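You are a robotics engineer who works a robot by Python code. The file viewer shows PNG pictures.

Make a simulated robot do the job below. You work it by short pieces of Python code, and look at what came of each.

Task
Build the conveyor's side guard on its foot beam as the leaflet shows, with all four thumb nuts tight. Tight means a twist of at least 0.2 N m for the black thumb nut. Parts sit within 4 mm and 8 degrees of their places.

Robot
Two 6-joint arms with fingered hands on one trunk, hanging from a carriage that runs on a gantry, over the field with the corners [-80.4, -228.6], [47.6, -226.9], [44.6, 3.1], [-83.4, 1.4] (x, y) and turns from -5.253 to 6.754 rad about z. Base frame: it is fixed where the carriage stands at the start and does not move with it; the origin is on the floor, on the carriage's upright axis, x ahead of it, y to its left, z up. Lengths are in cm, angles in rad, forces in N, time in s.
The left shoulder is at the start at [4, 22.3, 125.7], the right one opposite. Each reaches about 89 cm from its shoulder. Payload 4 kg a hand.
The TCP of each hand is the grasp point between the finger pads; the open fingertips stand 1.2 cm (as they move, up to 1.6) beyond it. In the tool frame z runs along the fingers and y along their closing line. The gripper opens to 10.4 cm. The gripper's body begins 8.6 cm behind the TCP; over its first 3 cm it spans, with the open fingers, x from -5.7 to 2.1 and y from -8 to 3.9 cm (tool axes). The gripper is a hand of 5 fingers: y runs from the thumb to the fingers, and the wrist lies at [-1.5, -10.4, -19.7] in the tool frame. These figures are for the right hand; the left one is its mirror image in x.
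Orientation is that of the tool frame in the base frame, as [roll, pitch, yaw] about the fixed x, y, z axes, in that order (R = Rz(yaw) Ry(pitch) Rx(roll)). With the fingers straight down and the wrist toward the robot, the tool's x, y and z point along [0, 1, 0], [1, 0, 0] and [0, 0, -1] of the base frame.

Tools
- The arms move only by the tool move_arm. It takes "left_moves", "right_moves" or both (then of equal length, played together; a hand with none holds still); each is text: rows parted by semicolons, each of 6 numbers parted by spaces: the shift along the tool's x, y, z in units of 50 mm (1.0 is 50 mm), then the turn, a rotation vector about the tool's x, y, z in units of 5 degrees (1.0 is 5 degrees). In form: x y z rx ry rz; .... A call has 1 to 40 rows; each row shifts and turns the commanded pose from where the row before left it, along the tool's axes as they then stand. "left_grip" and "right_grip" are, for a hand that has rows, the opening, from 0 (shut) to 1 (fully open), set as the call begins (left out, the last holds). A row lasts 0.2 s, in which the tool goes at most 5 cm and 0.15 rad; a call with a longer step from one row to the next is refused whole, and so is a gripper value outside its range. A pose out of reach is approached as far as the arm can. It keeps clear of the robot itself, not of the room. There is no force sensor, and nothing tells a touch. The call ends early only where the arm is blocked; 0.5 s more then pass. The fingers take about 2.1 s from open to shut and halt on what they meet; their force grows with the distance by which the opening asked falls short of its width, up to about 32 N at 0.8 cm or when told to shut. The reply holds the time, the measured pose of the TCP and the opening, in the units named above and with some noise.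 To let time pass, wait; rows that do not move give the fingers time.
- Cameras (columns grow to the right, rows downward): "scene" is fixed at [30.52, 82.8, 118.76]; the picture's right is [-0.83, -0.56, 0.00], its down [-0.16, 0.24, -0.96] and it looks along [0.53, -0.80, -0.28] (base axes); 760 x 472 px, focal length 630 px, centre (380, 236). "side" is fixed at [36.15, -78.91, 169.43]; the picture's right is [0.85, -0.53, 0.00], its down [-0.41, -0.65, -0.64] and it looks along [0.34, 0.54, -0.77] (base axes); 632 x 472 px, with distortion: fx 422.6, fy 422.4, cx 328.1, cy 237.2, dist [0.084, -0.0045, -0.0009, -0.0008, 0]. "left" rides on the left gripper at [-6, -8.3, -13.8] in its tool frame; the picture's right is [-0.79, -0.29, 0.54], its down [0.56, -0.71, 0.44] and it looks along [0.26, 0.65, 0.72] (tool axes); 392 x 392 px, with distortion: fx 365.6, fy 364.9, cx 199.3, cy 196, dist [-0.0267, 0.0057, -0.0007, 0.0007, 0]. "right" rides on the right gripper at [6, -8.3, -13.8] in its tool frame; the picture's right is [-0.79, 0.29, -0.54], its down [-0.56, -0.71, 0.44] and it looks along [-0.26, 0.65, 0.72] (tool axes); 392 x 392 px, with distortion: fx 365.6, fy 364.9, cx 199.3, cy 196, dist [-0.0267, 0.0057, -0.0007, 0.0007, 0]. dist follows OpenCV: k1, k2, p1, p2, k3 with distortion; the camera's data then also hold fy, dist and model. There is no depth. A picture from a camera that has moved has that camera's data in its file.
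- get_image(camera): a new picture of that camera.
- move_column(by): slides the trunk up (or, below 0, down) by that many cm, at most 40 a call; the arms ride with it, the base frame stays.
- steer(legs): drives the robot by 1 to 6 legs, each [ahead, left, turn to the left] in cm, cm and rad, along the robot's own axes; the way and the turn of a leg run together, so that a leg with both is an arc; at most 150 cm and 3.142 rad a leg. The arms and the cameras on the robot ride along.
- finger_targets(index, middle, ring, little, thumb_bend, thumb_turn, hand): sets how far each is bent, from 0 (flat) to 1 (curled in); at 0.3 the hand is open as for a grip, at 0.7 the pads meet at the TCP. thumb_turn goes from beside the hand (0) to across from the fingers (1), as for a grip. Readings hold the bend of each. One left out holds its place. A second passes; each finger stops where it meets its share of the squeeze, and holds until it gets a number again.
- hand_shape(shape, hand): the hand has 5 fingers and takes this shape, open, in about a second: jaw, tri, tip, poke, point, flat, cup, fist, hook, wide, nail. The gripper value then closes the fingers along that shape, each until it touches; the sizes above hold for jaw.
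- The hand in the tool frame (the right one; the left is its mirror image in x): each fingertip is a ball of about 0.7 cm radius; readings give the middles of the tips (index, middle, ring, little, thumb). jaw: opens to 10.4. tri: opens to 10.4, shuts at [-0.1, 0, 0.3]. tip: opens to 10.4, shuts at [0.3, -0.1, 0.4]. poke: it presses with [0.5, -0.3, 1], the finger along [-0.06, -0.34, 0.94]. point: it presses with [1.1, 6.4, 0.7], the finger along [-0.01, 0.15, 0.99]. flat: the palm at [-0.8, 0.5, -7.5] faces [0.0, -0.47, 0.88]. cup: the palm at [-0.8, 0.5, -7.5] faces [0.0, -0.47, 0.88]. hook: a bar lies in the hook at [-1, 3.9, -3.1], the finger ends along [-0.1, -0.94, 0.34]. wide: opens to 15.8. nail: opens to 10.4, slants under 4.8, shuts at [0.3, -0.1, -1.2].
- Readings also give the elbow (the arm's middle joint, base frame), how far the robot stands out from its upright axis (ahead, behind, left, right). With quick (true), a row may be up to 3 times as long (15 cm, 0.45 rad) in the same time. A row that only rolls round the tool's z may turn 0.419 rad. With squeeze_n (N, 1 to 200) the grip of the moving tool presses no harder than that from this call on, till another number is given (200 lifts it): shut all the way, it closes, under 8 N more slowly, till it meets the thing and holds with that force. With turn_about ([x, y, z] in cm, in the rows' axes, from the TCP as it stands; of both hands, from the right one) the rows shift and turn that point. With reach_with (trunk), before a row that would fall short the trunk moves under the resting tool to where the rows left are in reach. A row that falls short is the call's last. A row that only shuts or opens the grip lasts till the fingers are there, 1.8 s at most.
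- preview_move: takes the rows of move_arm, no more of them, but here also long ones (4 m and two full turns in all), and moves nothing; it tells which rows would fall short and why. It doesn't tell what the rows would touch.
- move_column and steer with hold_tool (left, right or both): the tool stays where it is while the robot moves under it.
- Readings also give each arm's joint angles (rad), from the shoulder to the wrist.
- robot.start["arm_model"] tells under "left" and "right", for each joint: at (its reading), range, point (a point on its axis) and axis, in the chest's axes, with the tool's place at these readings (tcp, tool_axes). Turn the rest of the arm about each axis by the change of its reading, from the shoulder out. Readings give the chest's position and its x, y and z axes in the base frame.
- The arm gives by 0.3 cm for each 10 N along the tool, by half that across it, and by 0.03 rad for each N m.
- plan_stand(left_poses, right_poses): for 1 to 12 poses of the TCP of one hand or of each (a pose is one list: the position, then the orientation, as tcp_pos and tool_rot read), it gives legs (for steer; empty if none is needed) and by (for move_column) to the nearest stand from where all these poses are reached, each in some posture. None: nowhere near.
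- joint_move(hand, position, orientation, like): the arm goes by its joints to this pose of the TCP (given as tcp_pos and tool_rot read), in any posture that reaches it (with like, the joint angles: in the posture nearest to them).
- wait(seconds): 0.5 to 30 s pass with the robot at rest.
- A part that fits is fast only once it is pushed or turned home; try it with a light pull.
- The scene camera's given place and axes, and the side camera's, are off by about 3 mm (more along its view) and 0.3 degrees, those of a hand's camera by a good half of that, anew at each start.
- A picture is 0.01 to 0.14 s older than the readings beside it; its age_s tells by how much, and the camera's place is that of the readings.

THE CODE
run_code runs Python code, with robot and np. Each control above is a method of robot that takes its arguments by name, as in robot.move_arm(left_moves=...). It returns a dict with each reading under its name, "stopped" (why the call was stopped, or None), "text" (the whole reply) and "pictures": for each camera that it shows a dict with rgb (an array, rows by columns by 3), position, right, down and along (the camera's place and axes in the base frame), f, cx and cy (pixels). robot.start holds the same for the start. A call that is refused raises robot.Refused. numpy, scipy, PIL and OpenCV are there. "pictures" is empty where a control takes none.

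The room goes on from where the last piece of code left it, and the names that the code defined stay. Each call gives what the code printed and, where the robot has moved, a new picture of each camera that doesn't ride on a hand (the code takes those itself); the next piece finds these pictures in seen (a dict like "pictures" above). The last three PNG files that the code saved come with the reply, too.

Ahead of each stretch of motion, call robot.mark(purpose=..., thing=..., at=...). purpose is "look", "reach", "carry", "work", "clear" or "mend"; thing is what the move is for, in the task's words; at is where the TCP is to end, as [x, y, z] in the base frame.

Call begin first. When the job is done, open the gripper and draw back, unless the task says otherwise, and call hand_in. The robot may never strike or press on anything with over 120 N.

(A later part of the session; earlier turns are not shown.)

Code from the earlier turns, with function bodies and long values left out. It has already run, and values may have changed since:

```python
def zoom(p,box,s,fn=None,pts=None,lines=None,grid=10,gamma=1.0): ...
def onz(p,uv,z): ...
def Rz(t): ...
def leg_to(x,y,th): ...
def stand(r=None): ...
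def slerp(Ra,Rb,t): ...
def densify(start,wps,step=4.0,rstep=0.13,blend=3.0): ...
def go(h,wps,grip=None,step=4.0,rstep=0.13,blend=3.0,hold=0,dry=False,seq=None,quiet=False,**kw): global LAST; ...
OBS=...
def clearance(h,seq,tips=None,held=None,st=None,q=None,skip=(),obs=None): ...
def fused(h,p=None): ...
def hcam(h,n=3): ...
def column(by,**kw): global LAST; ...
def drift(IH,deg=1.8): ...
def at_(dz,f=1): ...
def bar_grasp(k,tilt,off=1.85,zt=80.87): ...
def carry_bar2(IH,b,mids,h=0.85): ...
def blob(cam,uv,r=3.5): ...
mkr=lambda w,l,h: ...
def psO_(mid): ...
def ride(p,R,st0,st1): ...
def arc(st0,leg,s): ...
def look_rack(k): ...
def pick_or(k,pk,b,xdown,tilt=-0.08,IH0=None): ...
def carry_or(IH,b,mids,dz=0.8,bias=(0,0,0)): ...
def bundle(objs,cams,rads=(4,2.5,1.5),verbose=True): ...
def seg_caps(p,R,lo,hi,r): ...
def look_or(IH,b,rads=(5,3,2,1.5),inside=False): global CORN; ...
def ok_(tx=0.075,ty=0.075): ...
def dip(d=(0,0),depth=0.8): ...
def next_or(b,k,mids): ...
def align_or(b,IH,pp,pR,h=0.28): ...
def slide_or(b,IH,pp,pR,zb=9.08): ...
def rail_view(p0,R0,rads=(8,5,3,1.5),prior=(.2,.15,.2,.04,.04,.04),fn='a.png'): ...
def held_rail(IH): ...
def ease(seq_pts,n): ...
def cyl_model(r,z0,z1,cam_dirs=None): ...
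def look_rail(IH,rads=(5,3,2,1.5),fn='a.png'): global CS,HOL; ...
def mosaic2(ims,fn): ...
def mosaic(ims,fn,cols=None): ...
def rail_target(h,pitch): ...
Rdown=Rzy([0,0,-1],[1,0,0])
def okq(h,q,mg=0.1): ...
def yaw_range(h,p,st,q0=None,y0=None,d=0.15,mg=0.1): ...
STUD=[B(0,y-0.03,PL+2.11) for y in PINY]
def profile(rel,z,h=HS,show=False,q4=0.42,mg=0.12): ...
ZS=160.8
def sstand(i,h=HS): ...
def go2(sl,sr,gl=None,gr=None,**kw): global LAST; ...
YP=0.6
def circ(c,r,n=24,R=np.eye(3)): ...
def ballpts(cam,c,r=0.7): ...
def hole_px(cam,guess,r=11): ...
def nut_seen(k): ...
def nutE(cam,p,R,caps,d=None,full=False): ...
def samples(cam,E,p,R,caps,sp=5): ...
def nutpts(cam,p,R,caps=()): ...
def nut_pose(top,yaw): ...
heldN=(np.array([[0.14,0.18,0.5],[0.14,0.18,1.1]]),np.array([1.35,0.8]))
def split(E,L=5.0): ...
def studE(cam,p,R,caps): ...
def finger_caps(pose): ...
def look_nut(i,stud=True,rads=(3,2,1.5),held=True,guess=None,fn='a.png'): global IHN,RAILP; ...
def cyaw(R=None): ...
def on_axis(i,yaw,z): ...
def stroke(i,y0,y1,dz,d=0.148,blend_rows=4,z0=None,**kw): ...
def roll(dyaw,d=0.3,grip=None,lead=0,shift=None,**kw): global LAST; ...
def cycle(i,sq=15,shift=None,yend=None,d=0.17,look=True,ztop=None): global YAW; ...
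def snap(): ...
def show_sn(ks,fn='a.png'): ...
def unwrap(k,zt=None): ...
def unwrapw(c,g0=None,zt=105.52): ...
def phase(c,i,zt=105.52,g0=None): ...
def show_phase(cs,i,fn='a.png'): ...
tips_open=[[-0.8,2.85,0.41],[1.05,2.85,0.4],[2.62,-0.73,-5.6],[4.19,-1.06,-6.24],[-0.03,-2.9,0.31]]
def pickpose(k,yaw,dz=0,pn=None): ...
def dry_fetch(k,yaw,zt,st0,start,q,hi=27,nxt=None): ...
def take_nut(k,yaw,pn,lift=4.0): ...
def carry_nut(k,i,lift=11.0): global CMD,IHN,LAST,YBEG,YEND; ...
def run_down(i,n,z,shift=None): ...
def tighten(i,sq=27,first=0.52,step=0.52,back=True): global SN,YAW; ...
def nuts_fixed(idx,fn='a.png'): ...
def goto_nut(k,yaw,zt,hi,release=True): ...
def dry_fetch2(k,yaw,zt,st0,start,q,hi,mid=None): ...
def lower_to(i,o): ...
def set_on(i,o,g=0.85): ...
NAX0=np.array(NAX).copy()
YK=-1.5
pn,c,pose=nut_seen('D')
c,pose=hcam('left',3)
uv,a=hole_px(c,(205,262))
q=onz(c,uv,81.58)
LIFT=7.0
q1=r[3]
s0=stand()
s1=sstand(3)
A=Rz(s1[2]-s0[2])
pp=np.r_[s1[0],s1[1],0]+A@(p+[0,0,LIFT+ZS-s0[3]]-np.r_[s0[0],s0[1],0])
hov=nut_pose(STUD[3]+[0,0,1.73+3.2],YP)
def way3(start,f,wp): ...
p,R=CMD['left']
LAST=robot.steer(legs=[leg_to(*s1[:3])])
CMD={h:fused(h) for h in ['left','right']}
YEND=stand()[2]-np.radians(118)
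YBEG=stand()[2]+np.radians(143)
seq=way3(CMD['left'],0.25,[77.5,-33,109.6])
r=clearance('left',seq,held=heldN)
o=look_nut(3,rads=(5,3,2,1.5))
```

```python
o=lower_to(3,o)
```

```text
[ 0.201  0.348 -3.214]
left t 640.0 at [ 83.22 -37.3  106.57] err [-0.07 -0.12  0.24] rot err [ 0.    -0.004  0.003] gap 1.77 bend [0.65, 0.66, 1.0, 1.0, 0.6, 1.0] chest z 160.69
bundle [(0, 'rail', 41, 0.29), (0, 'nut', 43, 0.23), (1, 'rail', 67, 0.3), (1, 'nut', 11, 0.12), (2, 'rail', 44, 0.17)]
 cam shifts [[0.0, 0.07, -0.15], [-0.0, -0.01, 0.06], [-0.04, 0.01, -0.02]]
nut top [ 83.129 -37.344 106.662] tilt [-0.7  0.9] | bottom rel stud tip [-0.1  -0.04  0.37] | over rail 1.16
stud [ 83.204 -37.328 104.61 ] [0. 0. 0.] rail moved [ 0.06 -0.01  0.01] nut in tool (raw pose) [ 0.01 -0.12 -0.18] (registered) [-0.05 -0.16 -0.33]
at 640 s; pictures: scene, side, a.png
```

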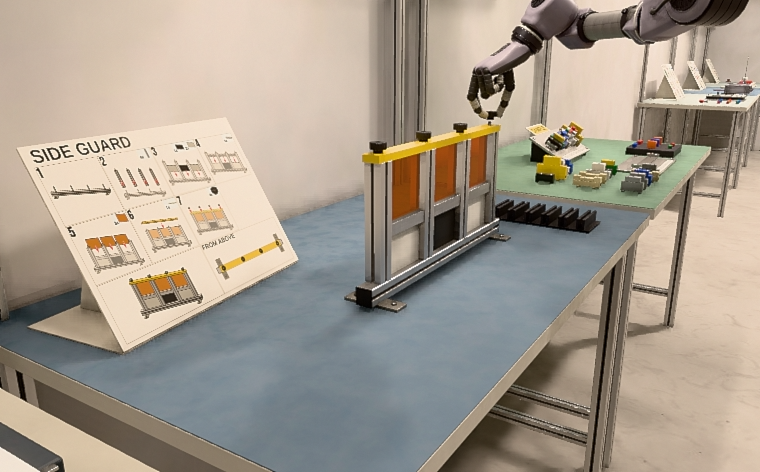

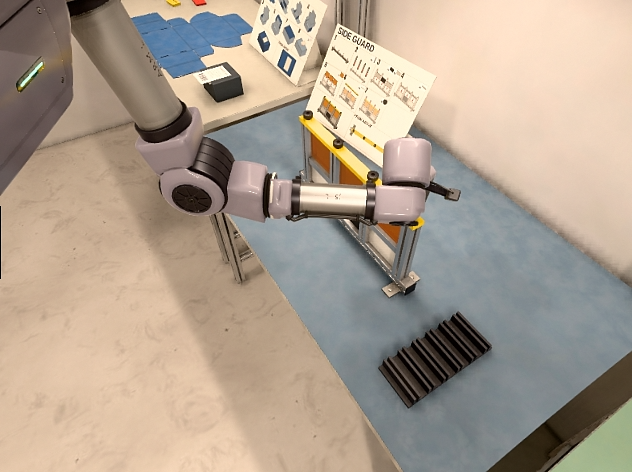

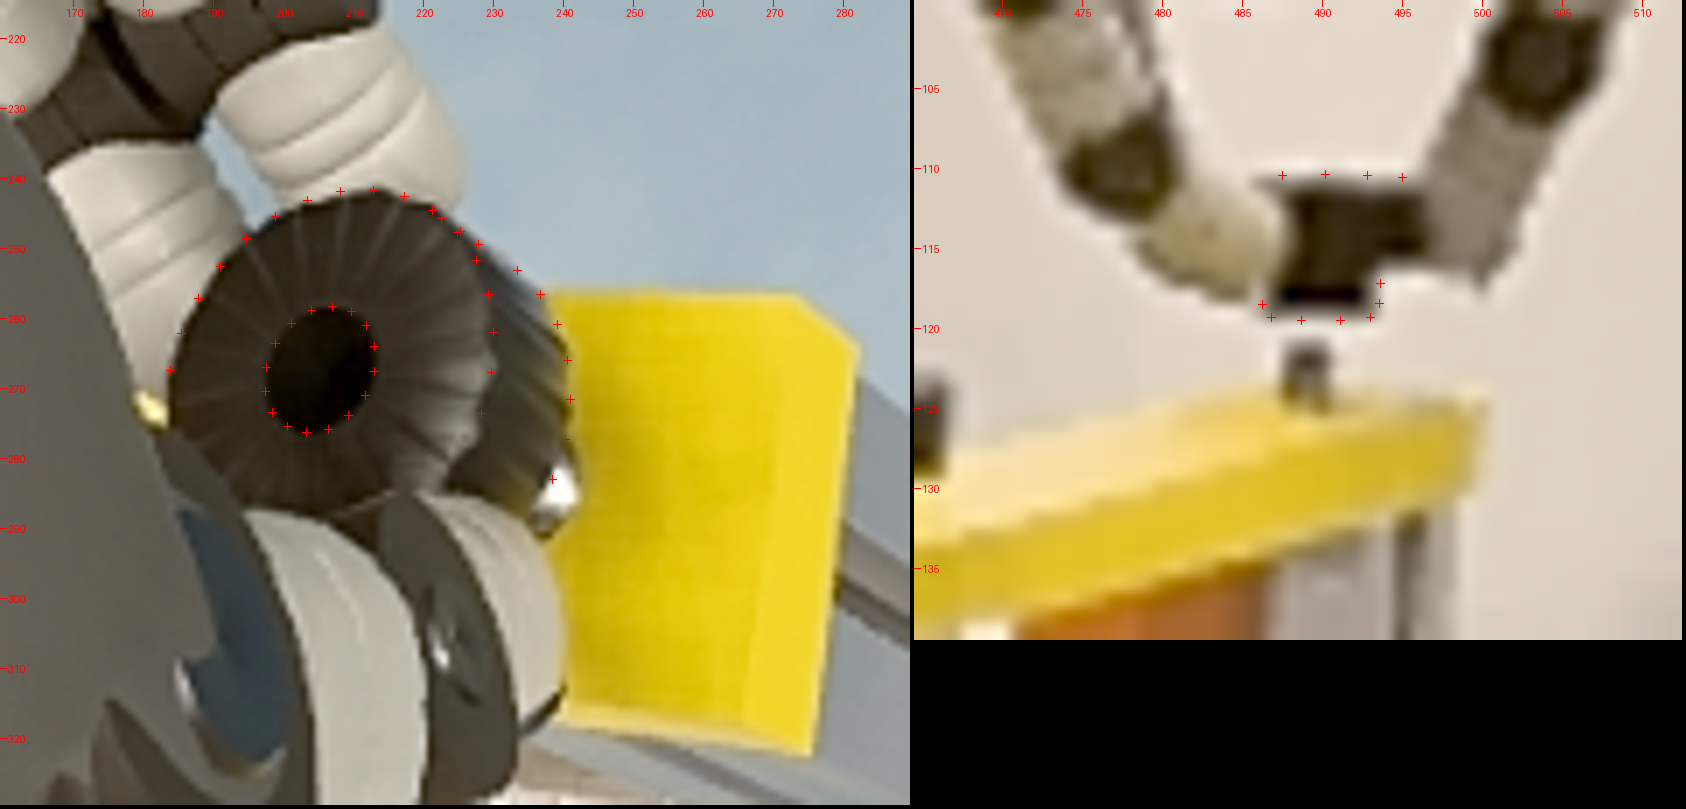

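```python
d=STUD[3]+[0,0,-0.42]-o['bot'];d[:2]=0.9*(STUD[3][:2]-0.5*(o['bot']+o['nut'])[:2]);print(d)
p,R=CMD['left'];go('left',None,seq=[(p+d*[1,1,0.2],R),(p+d*[1,1,0.55],R),(p+d,R)],quiet=True)
o=look_nut(3,stud=False,rads=(4,3,2,1.5),guess=np.r_[STUD[3][:2],106.05])
print(CMD['left'][0],fused('left')[0])
```

```text
[ 0.08   0.024 -0.792]
left t 641.1 at [ 83.41 -37.33 105.81] err [ 0.04 -0.18  0.27] rot err [-0.001 -0.001 -0.001] gap 1.84 bend [0.65, 0.67, 1.0, 1.0, 0.6, 1.0] chest z 160.7
bundle [(0, 'rail', 41, 0.24), (0, 'nut', 43, 0.26), (1, 'rail', 67, 0.27), (1, 'nut', 11, 0.11), (2, 'rail', 46, 0.16)]
 cam shifts [[-0.0, 0.1, -0.14], [-0.0, -0.0, 0.05], [-0.05, 0.01, -0.02]]
nut top [ 83.251 -37.337 106.05 ] tilt [-0.1 -0.2] | bottom rel stud tip [ 0.05 -0.01 -0.24] | over rail 0.55
stud [ 83.204 -37.328 104.61 ] [0. 0. 0.] rail moved [ 0.05 -0.01  0.01] nut in tool (raw pose) [ 0.06 -0.14 -0.23] (registered) [-0.02 -0.19 -0.37]
[ 83.37  -37.151 105.543] [ 83.396 -37.309 105.818]
at 641 s; pictures: scene, side, a.png
```

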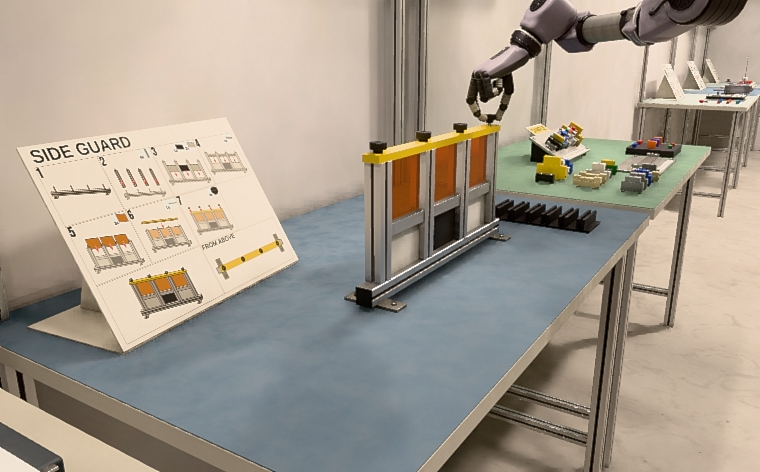

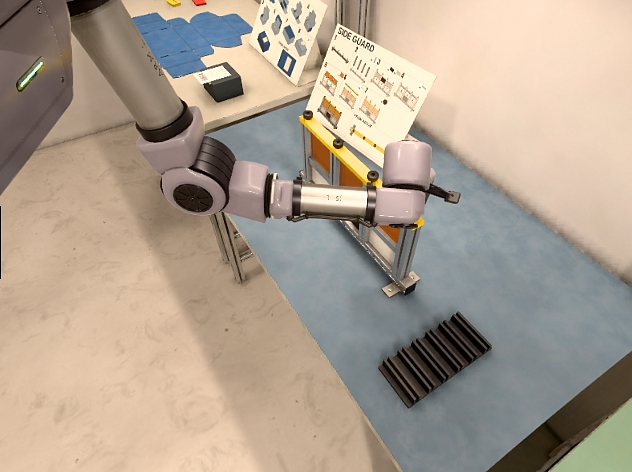

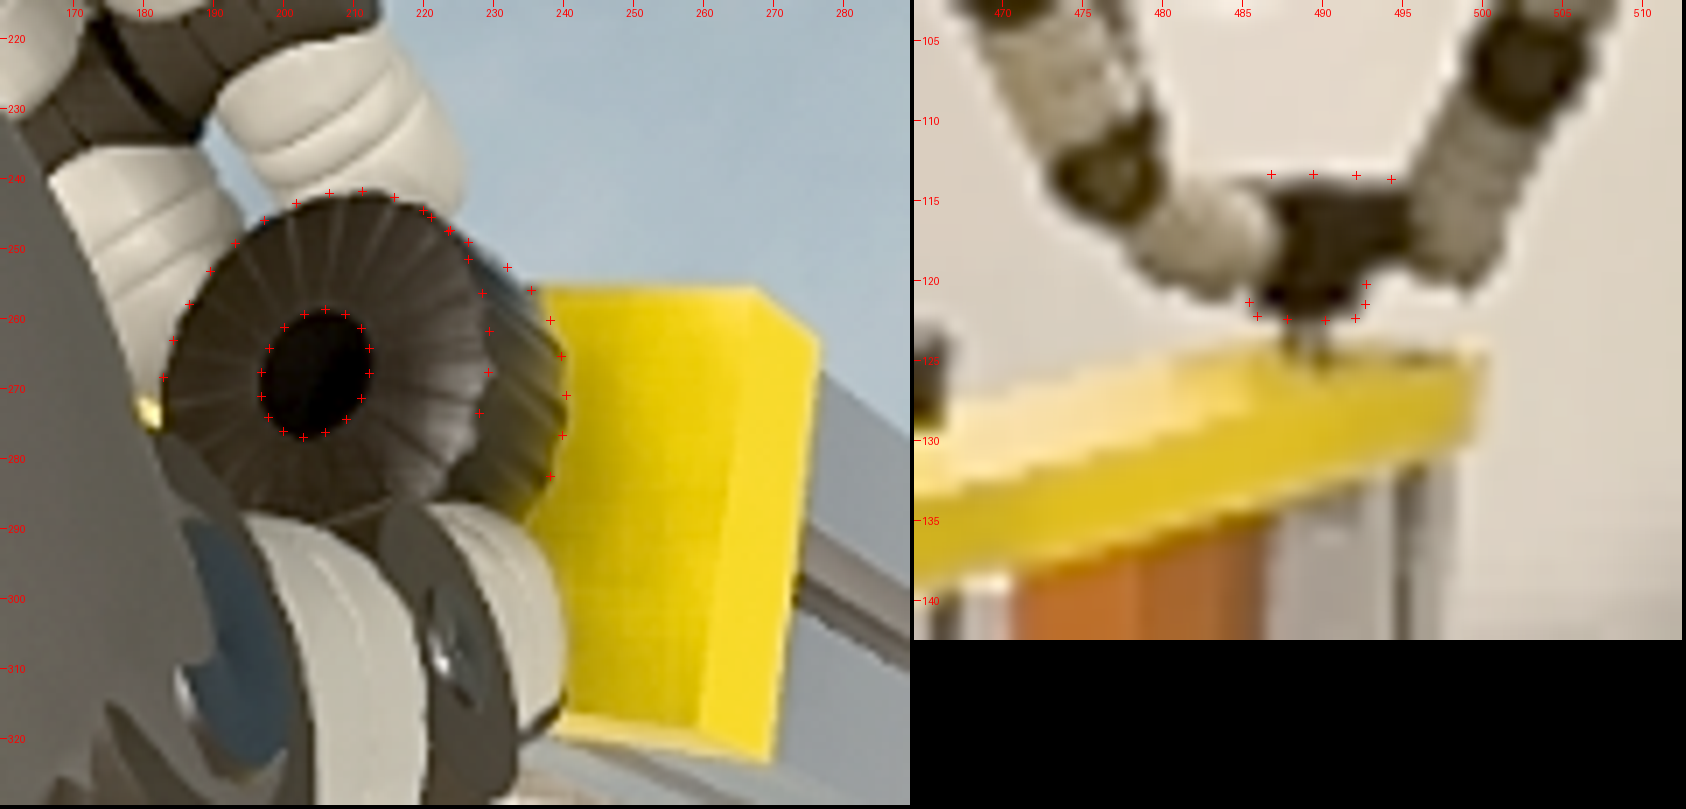

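```python
robot.mark(purpose='work',thing='thumb nut',at=[83.2,-37.33,105.4])
ECMD=np.array([0.0,-0.04,0]);NAX=np.array([0.0,-0.13,0])
YAW=cyaw();stroke(3,YAW,YEND,-0.08);YAW=YEND;print(LAST['left_fingertips'])
NAX=NAX0
o=look_nut(3,stud=False,guess=np.r_[STUD[3][:2],105.97])
print(CMD['left'][0],on_axis(3,YAW,105.5)[0],fused('left')[0])
seq=[on_axis(3,y,105.4) for y in np.linspace(YEND,YBEG,16)]
r=clearance('left',seq,tips=tips_open,skip=['rail','S3','P3']);print('swing',r[0],min(r[2]))
```

```text
margin 0.17 (1.91, 'up2', 5)
left t 646.1 at [ 83.09 -37.34 105.86] err [0.   0.01 0.4 ] rot err [ 0.002 -0.    -0.006] gap 1.74 bend [0.65, 0.67, 1.0, 1.0, 0.61, 1.0] chest z 160.69
[[-0.73, 1.55, 0.4], [1.0, 1.21, 0.32], [2.66, -0.41, -6.6], [4.3, -0.68, -6.98], [-0.01, -1.91, 0.25]]
bundle [(0, 'rail', 86, 0.18), (0, 'nut', 42, 0.28), (1, 'rail', 66, 0.28), (1, 'nut', 12, 0.18), (2, 'rail', 60, 0.17)]
 cam shifts [[-0.07, -0.02, -0.19], [0.01, -0.0, 0.07], [-0.03, 0.01, -0.02]]
nut top [ 83.121 -37.266 105.968] tilt [-0.1 -0.2] | bottom rel stud tip [-0.08  0.06 -0.32] | over rail 0.47
stud [ 83.204 -37.328 104.61 ] [0. 0. 0.] rail moved [ 0.07 -0.01 -0.  ] nut in tool (raw pose) [-0.07 -0.11 -0.2 ] (registered) [-0.06 -0.19 -0.38]
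[ 83.088 -37.348 105.463] [ 83.268 -37.13  105.5  ] [ 83.054 -37.382 105.769]
swing 0.16310368378277307 (1.7, 'up2', 4)
at 646 s; pictures: scene, side, a.png
```

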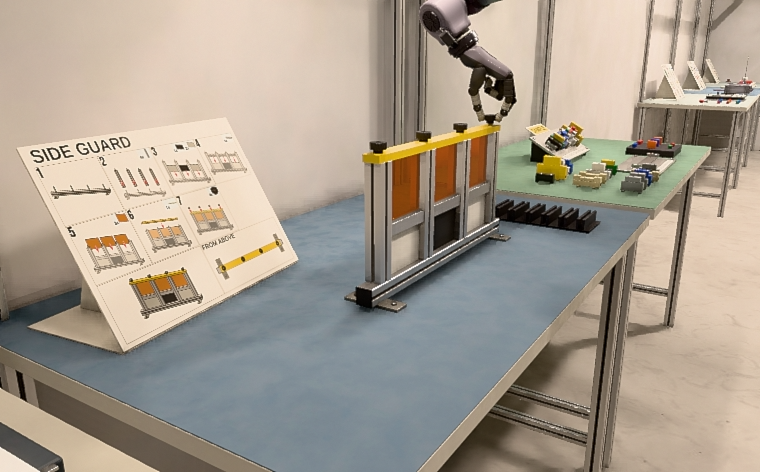

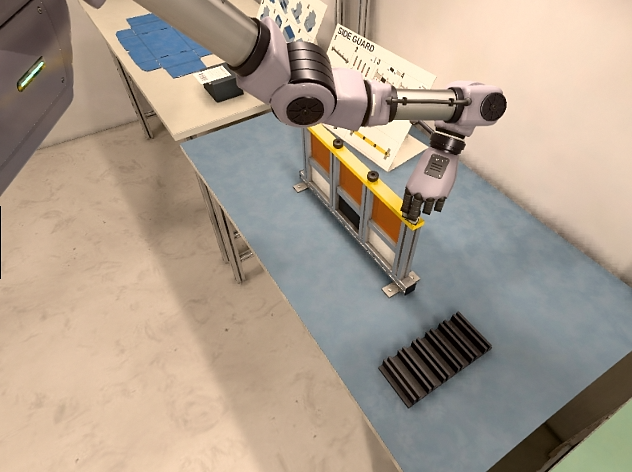

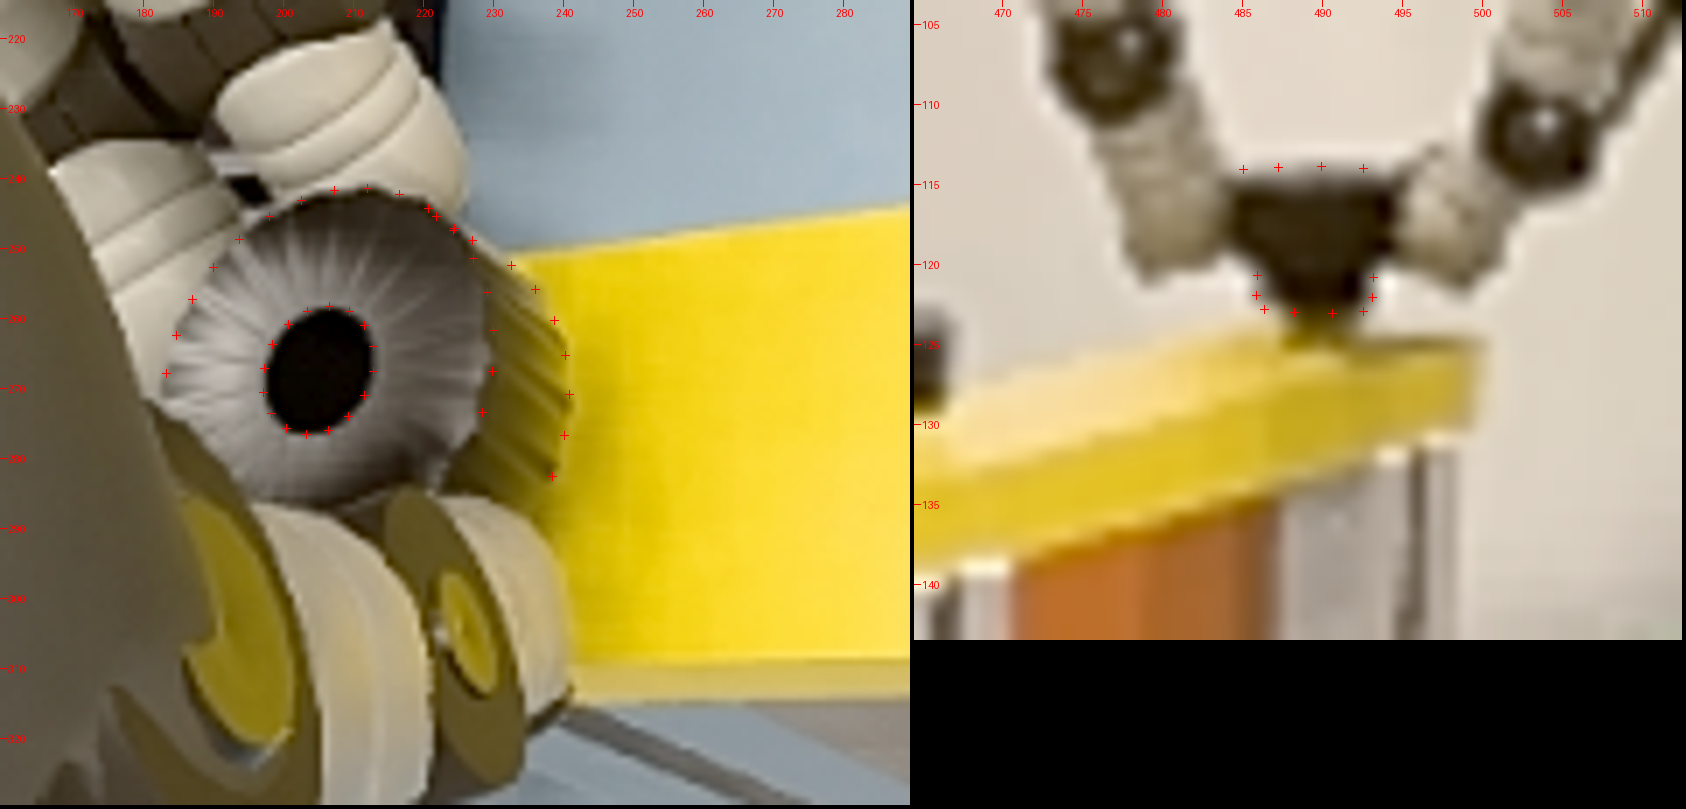

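```python
o=run_down(3,1,o['nut'][2],shift=(0.16,0.22,0.0))
```

```text
roll 261 None dt 5.1 err [-0.05 -0.03  0.15] [ 0.001 -0.007 -0.001] gap 4.7 [[-0.8, 3.01, 0.46], [0.99, 3.01, 0.23], [0.01, -3.11, 0.3]]
roll -261 None dt 8.0 err [-0.04 -0.04  0.18] [-0.004  0.002 -0.002] gap 1.9 [[-0.77, 1.55, 0.41], [1.05, 1.66, 0.29], [0.04, -1.71, 0.3]]
bundle [(0, 'rail', 88, 0.19), (0, 'nut', 43, 0.27), (1, 'rail', 67, 0.29), (1, 'nut', 13, 0.08), (2, 'rail', 60, 0.16)]
 cam shifts [[-0.1, 0.02, -0.15], [0.0, -0.0, 0.07], [-0.03, 0.02, -0.02]]
nut top [ 83.113 -37.307 105.868] tilt [0.1 0.2] | bottom rel stud tip [-0.1   0.02 -0.42] | over rail 0.37
stud [ 83.204 -37.328 104.61 ] [0. 0. 0.] rail moved [ 0.07 -0.02 -0.  ] nut in tool (raw pose) [ 0.08  0.15 -0.23] (registered) [ 0.15  0.06 -0.38]
   sank 0.100
at 659 s; pictures: scene, side, a.png
```

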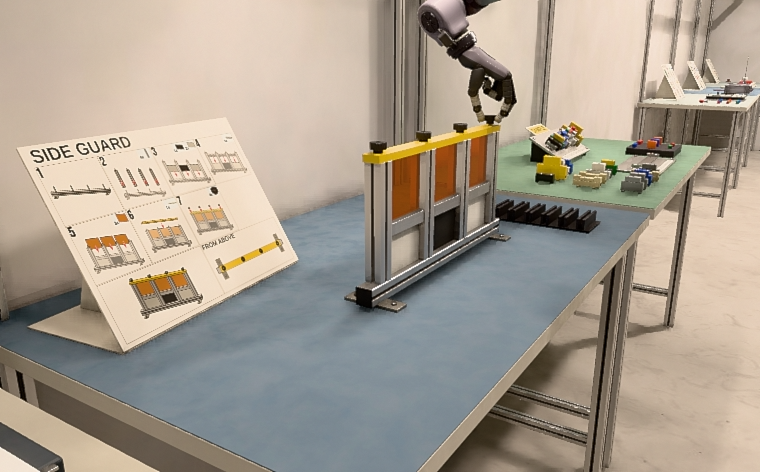

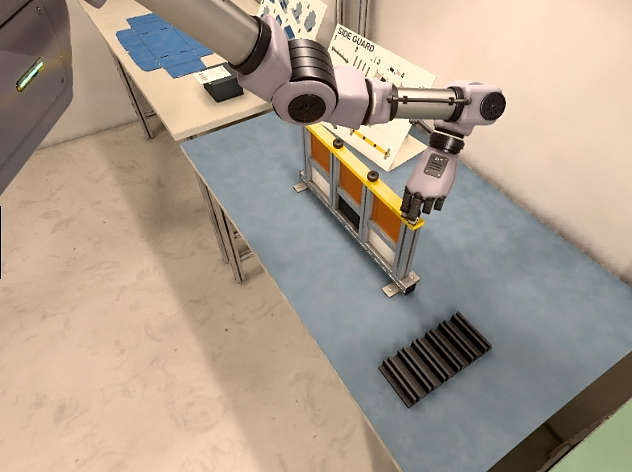

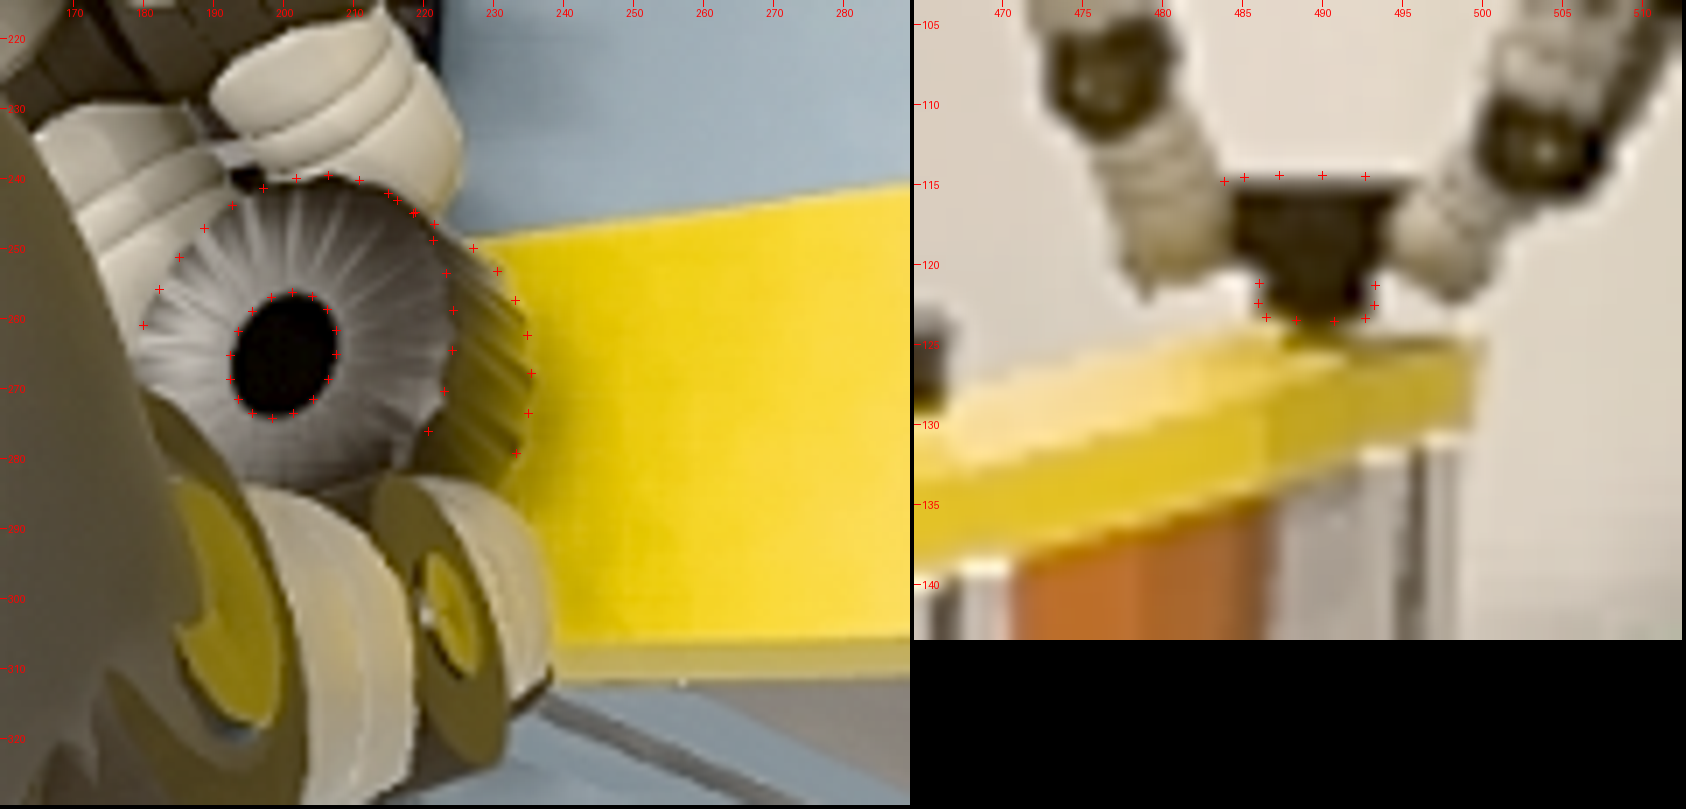

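```python
z=o['nut'][2]
for k in range(3):
    o=cycle(3,sq=15,shift=(0,0,-0.08),ztop=z-0.09);dz=z-o['nut'][2];z=o['nut'][2];print('   sank %.3f'%dz)
    if LAST['stopped'] or LAST['left_finger_gap']<1.3 or dz<0.0: break
```

```text
roll 261 None dt 5.8 err [ 0.11 -0.13  0.18] [ 0.002 -0.002 -0.003] gap 4.61 [[-0.76, 3.03, 0.42], [1.04, 2.88, 0.43], [0.02, -3.15, 0.29]]
roll -261 None dt 8.3 err [-0.09 -0.09  0.06] [-0.005  0.002 -0.002] gap 1.91 [[-0.72, 1.74, 0.28], [1.0, 1.57, 0.4], [0.02, -1.57, 0.26]]
bundle [(0, 'rail', 88, 0.17), (0, 'nut', 42, 0.28), (1, 'rail', 66, 0.3), (1, 'nut', 11, 0.22), (2, 'rail', 60, 0.19)]
 cam shifts [[-0.03, 0.03, -0.09], [0.0, -0.0, 0.07], [-0.03, 0.02, -0.02]]
nut top [ 83.108 -37.338 105.778] tilt [0.1 0.1] | bottom rel stud tip [-0.1  -0.01 -0.51] | over rail 0.28
stud [ 83.204 -37.328 104.61 ] [0. 0. 0.] rail moved [ 0.07 -0.02 -0.  ] nut in tool (raw pose) [ 0.08  0.11 -0.33] (registered) [ 0.13  0.09 -0.43]
   sank 0.089
roll 261 None dt 5.5 err [ 0.05 -0.02  0.2 ] [-0.002  0.002 -0.003] gap 4.61 [[-0.79, 3.01, 0.4], [1.1, 2.95, 0.38], [-0.01, -3.0, 0.25]]
roll -261 None dt 7.4 err [-0.05 -0.08  0.16] [-0.007 -0.001 -0.008] gap 1.75 [[-0.62, 1.5, 0.4], [1.05, 1.49, 0.41], [0.05, -1.73, 0.12]]
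bundle [(0, 'rail', 60, 0.19), (0, 'nut', 36, 0.56), (1, 'rail', 66, 0.27), (1, 'nut', 12, 0.33), (2, 'rail', 61, 0.21)]
 cam shifts [[0.46, 0.79, 1.1], [-0.02, -0.01, 0.06], [-0.08, 0.02, -0.03]]
nut top [ 83.249 -37.37  105.732] tilt [-1.2  7.1] | bottom rel stud tip [-0.16 -0.08 -0.54] | over rail 0.25
stud [ 83.204 -37.328 104.61 ] [0. 0. 0.] rail moved [ 0.14 -0.02 -0.01] nut in tool (raw pose) [ 0.17  0.02 -0.27] (registered) [0.66 0.8  0.83]
   sank 0.046
roll 261 None dt 5.1 err [ 0.09 -0.12  0.2 ] [ 0.003 -0.001 -0.005] gap 4.59 [[-0.75, 3.1, 0.37], [1.05, 3.07, 0.35], [0.19, -3.02, 0.31]]
roll -261 None dt 7.2 err [-0.01  0.14  0.08] [-0.001  0.    -0.005] gap 1.63 [[-0.68, 1.38, 0.35], [0.98, 1.69, 0.36], [-0.05, -1.48, 0.34]]
bundle [(0, 'rail', 31, 0.21), (0, 'nut', 37, 0.18), (1, 'rail', 65, 0.3), (1, 'nut', 13, 0.11), (2, 'rail', 60, 0.18)]
 cam shifts [[0.11, 0.02, 0.03], [-0.01, -0.01, 0.03], [-0.15, 0.02, -0.03]]
nut top [ 83.457 -37.446 105.595] tilt [0.9 2.8] | bottom rel stud tip [ 0.17 -0.09 -0.69] | over rail 0.1
stud [ 83.204 -37.328 104.61 ] [0. 0. 0.] rail moved [ 0.07 -0.01  0.01] nut in tool (raw pose) [ 0.51  0.01 -0.29] (registered) [ 0.47  0.12 -0.27]
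   sank 0.137
at 699 s; pictures: scene, side, a.png
```

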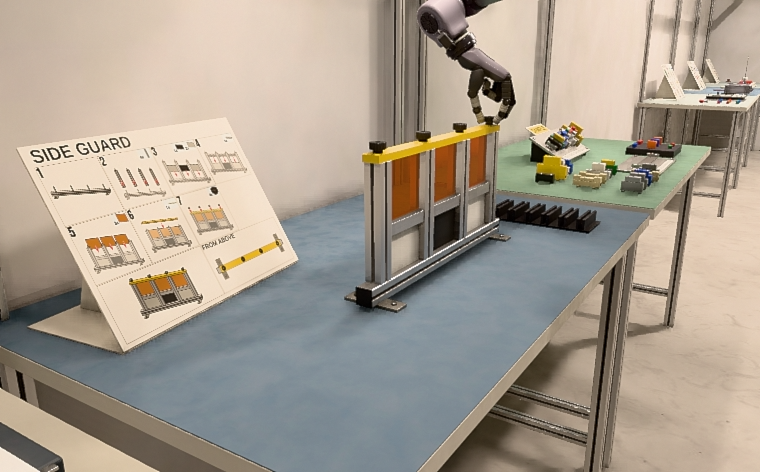

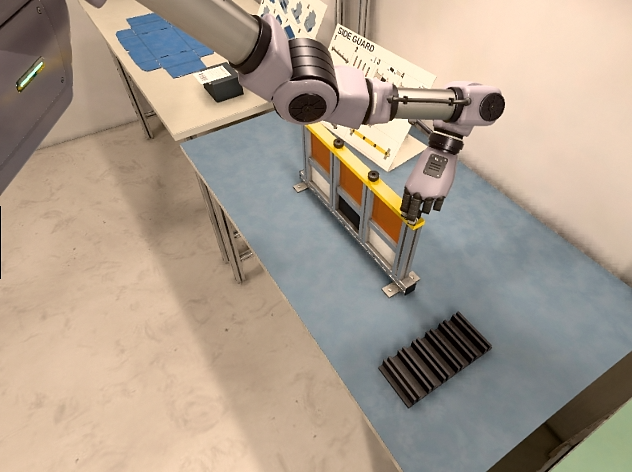

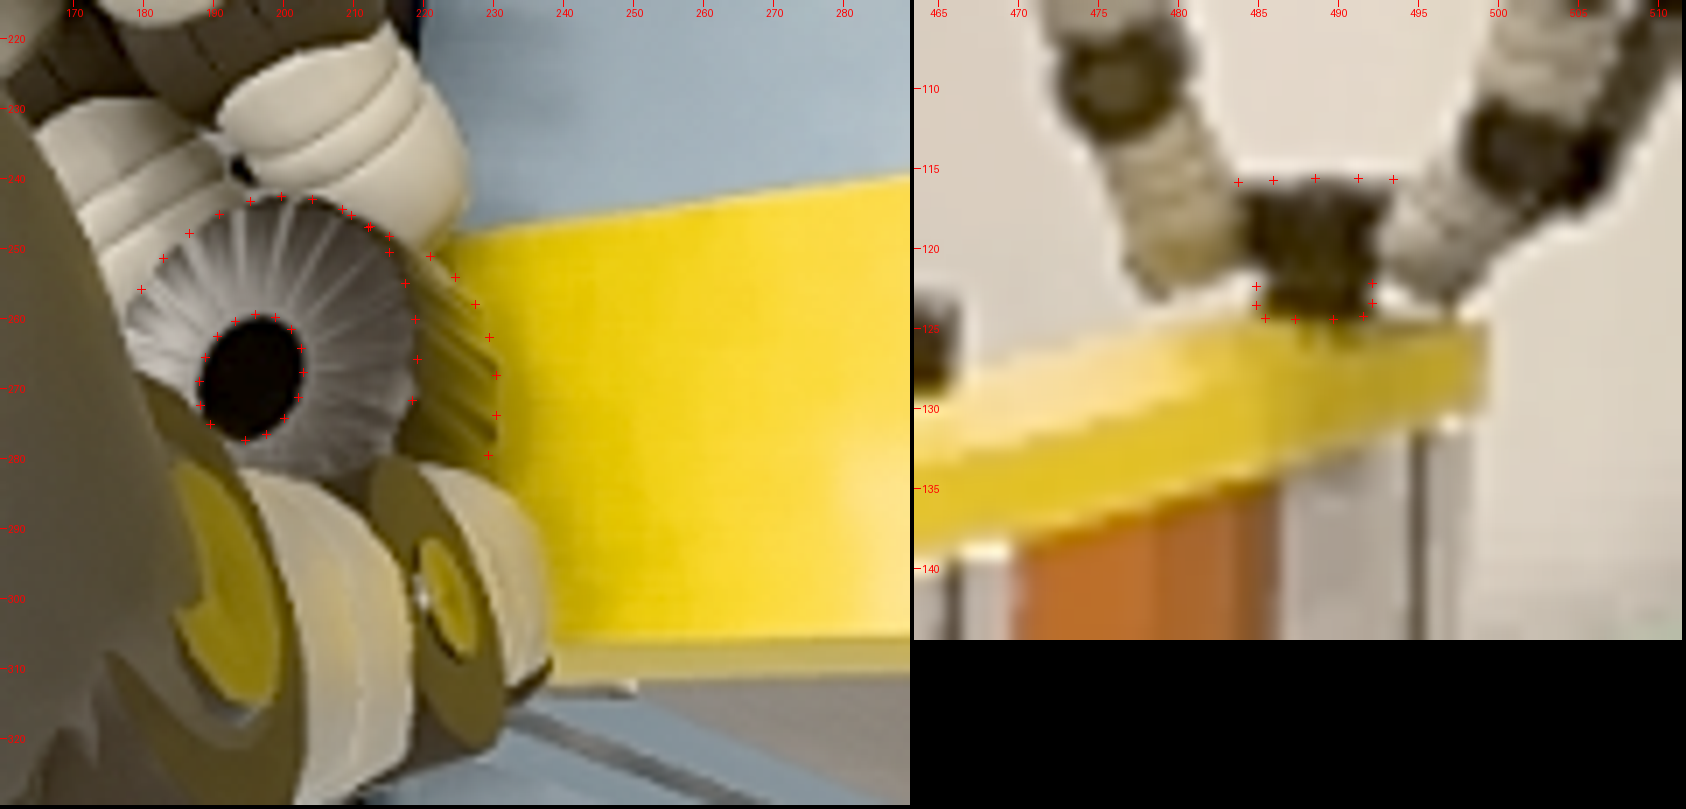

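```python
STUD[3]=np.array([83.13,-37.32,104.61])
o=cycle(3,sq=15,shift=(-0.09,0.02,-0.03),ztop=105.52);print(LAST['left_bend'])
SN=[];YT=-0.3
roll(YT-YAW,d=0.33,grip=0.44,lead=2);YAW=YT;snap()
o=look_nut(3,stud=False,held=False,guess=np.r_[STUD[3][:2],105.52],fn='b.png')
print(hole_px(SN[0][0],(203,265)))
```

```text
roll 261 None dt 5.1 err [-0.   -0.04  0.23] [ 0.002 -0.003 -0.006] gap 4.57 [[-0.83, 3.05, 0.42], [1.0, 2.99, 0.43], [-0.01, -3.14, 0.23]]
roll -261 None dt 7.4 err [-0.1  -0.12  0.19] [-0.002 -0.003 -0.008] gap 1.59 [[-0.64, 1.54, 0.39], [1.0, 1.49, 0.39], [-0.08, -1.8, 0.27]]
bundle [(0, 'rail', 86, 0.2), (0, 'nut', 42, 0.26), (1, 'rail', 69, 0.28), (1, 'nut', 12, 0.12), (2, 'rail', 59, 0.16)]
 cam shifts [[-0.04, -0.01, -0.18], [-0.0, -0.01, 0.07], [-0.05, 0.02, -0.02]]
nut top [ 83.096 -37.257 105.496] tilt [-0.3  0.5] | bottom rel stud tip [-0.05  0.06 -0.79] | over rail -0.0
stud [ 83.13 -37.32 104.61] [0. 0. 0.] rail moved [ 0.14 -0.02 -0.  ] nut in tool (raw pose) [ 0.04 -0.02 -0.11] (registered) [ 0.05 -0.07 -0.28]
[0.64, 0.64, 1.0, 1.0, 0.62, 1.0]
roll 135 None dt 3.9 err [ 0.   -0.13  0.28] [-0.007 -0.002 -0.006] gap 4.68 [[-0.81, 2.99, 0.39], [1.0, 3.01, 0.44], [0.09, -3.16, 0.23]]
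yaw cmd -0.300 meas-cmd -0.0049 sd 0.0000 j7 0.379 [0.52, 0.53, 0.95, 0.96, 0.51, 1.0]
bundle [(0, 'rail', 28, 0.48), (0, 'nut', 43, 0.22), (1, 'rail', 66, 0.32), (1, 'nut', 21, 0.2), (2, 'rail', 35, 0.16)]
 cam shifts [[0.13, 0.04, -0.22], [0.02, 0.01, 0.05], [-0.08, 0.02, -0.02]]
nut top [ 83.187 -37.344 105.509] tilt [-0.2  0.1] | bottom rel stud tip [ 0.06 -0.03 -0.78] | over rail 0.01
stud [ 83.13 -37.32 104.61] [0. 0. 0.] rail moved [ 0.05 -0.04  0.  ] nut in tool (raw pose) [ 0.19  0.2  -0.04] (registered) [ 0.11  0.09 -0.25]
(array([201.807, 265.086]), np.float64(211.15625))
at 715 s; pictures: scene, side, a.png, b.png
```

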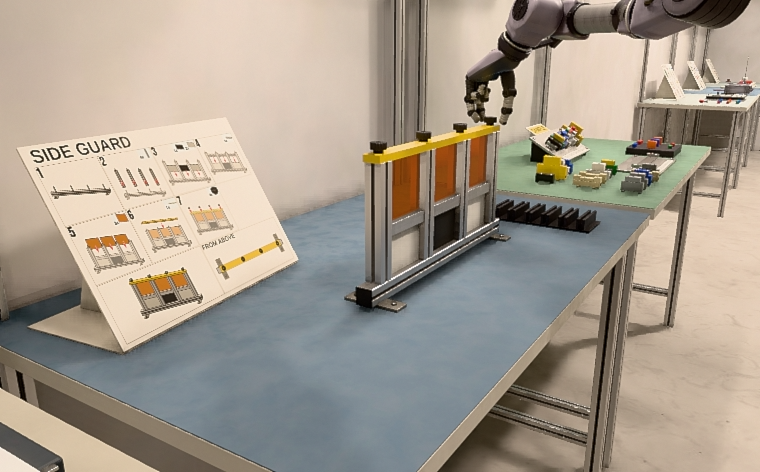

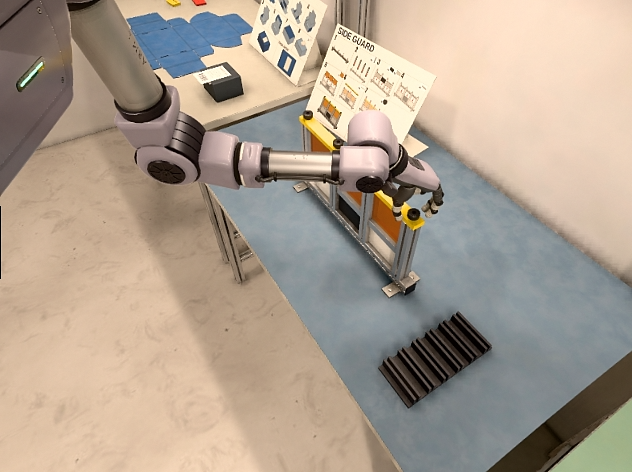

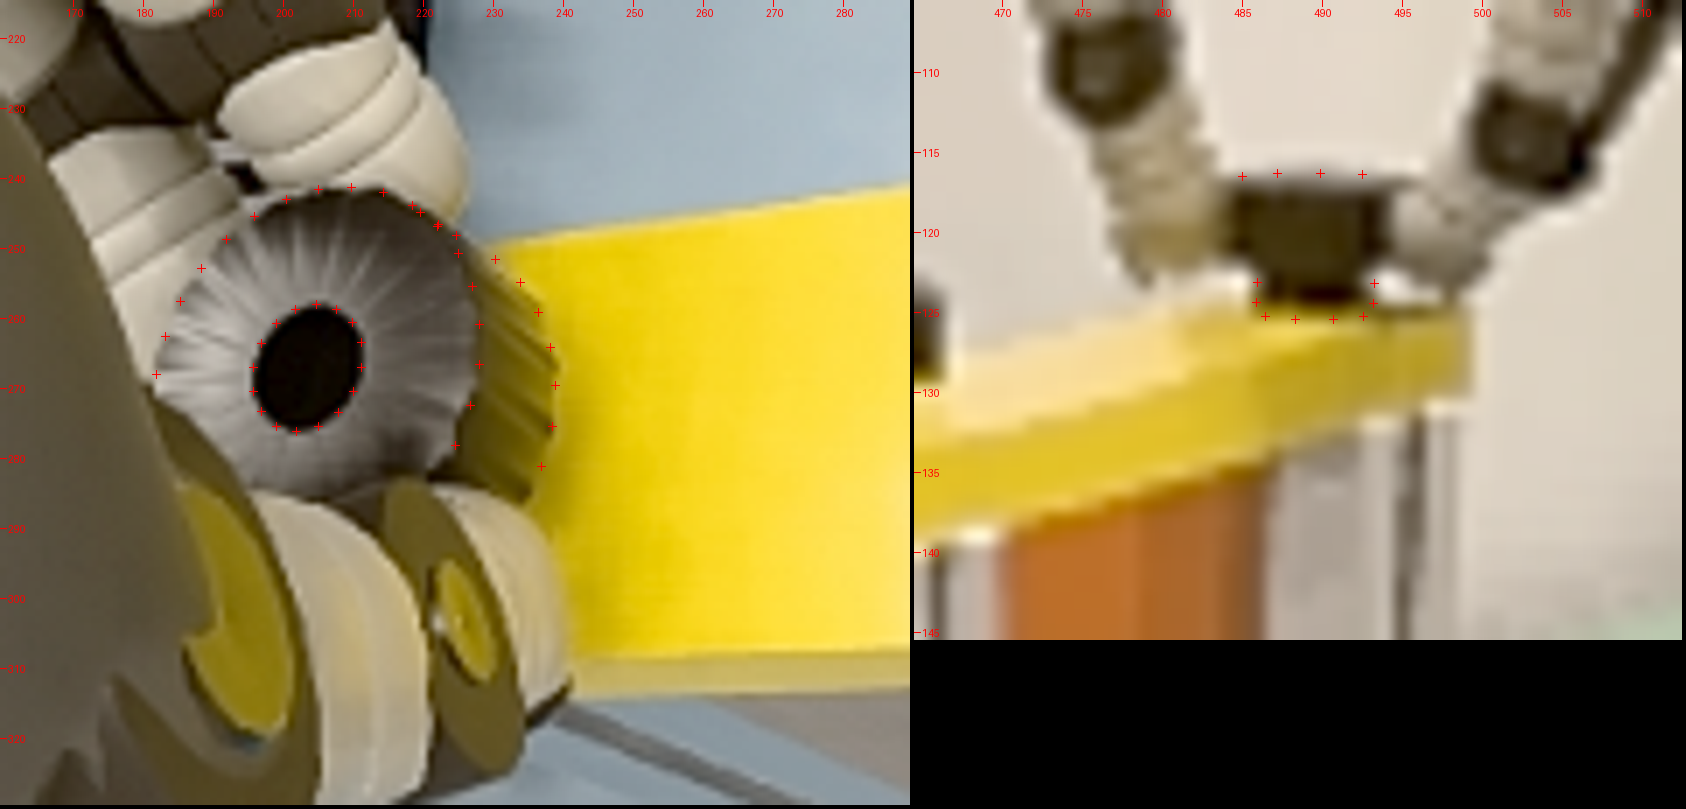

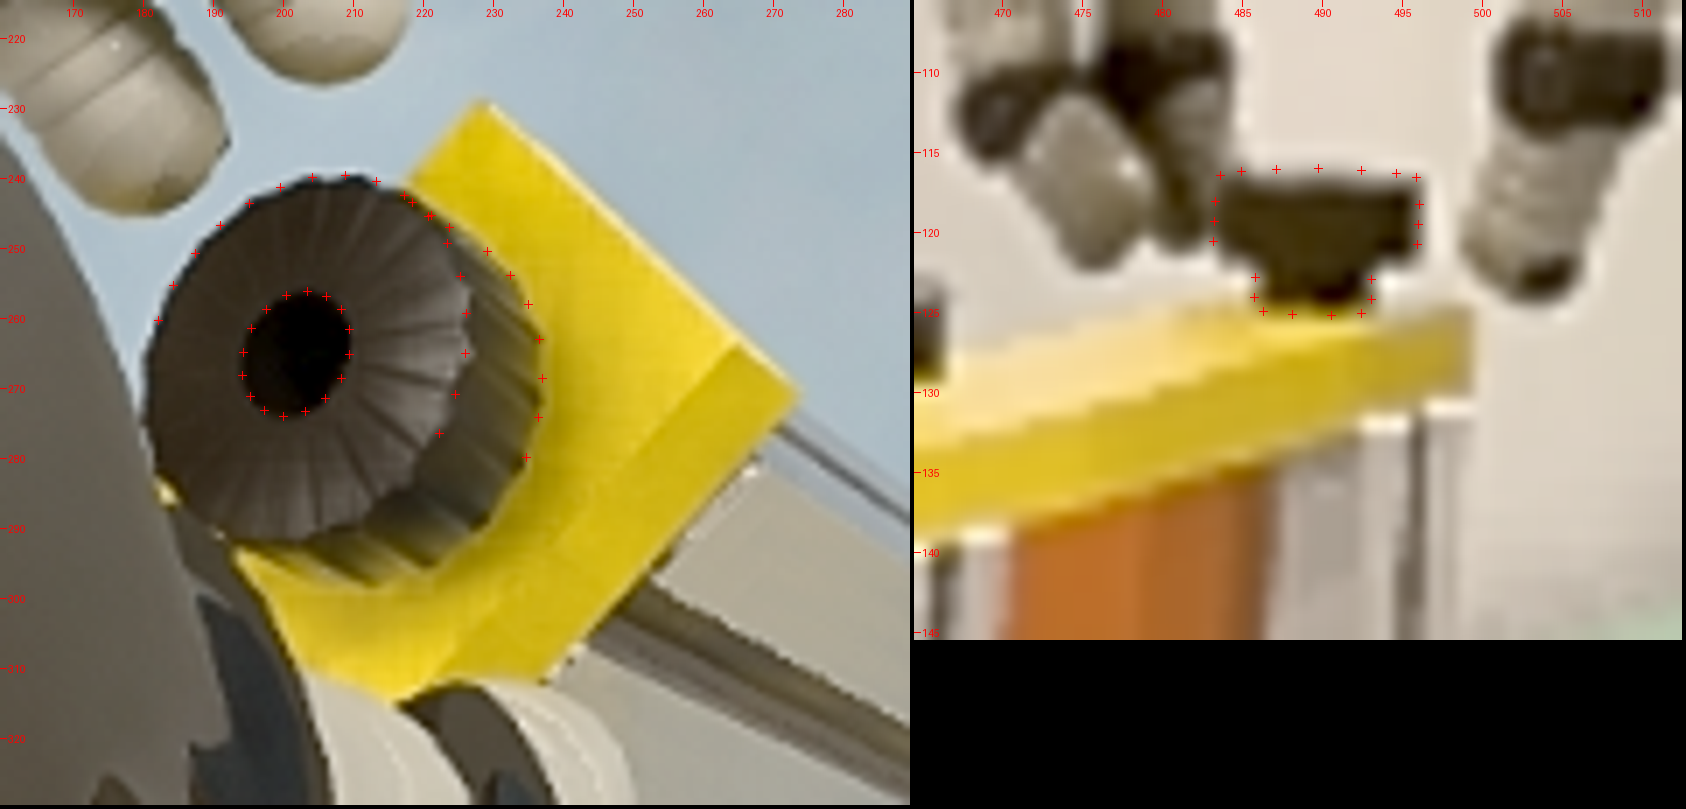

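```python
roll(-0.87,d=0.15,grip=0.0,lead=3,squeeze_n=28);YAW-=0.87;snap()
show_phase([s[0] for s in SN],3,'b.png')
zoom(SN[-1][0],(160,215,290,330),7,'a.png',gamma=.7)
```

```text
roll -50 None dt 3.6 err [-0.01  0.02  0.27] [-0.004 -0.001 -0.005] gap 1.76 [[-0.75, 1.72, 0.26], [0.98, 1.44, 0.36], [-0.31, -1.46, 0.18]]
yaw cmd -1.170 meas-cmd -0.0051 sd 0.0000 j7 -0.674 [0.63, 0.65, 1.0, 1.0, 0.62, 1.0]
at 718 s; pictures: scene, side, b.png, a.png
```

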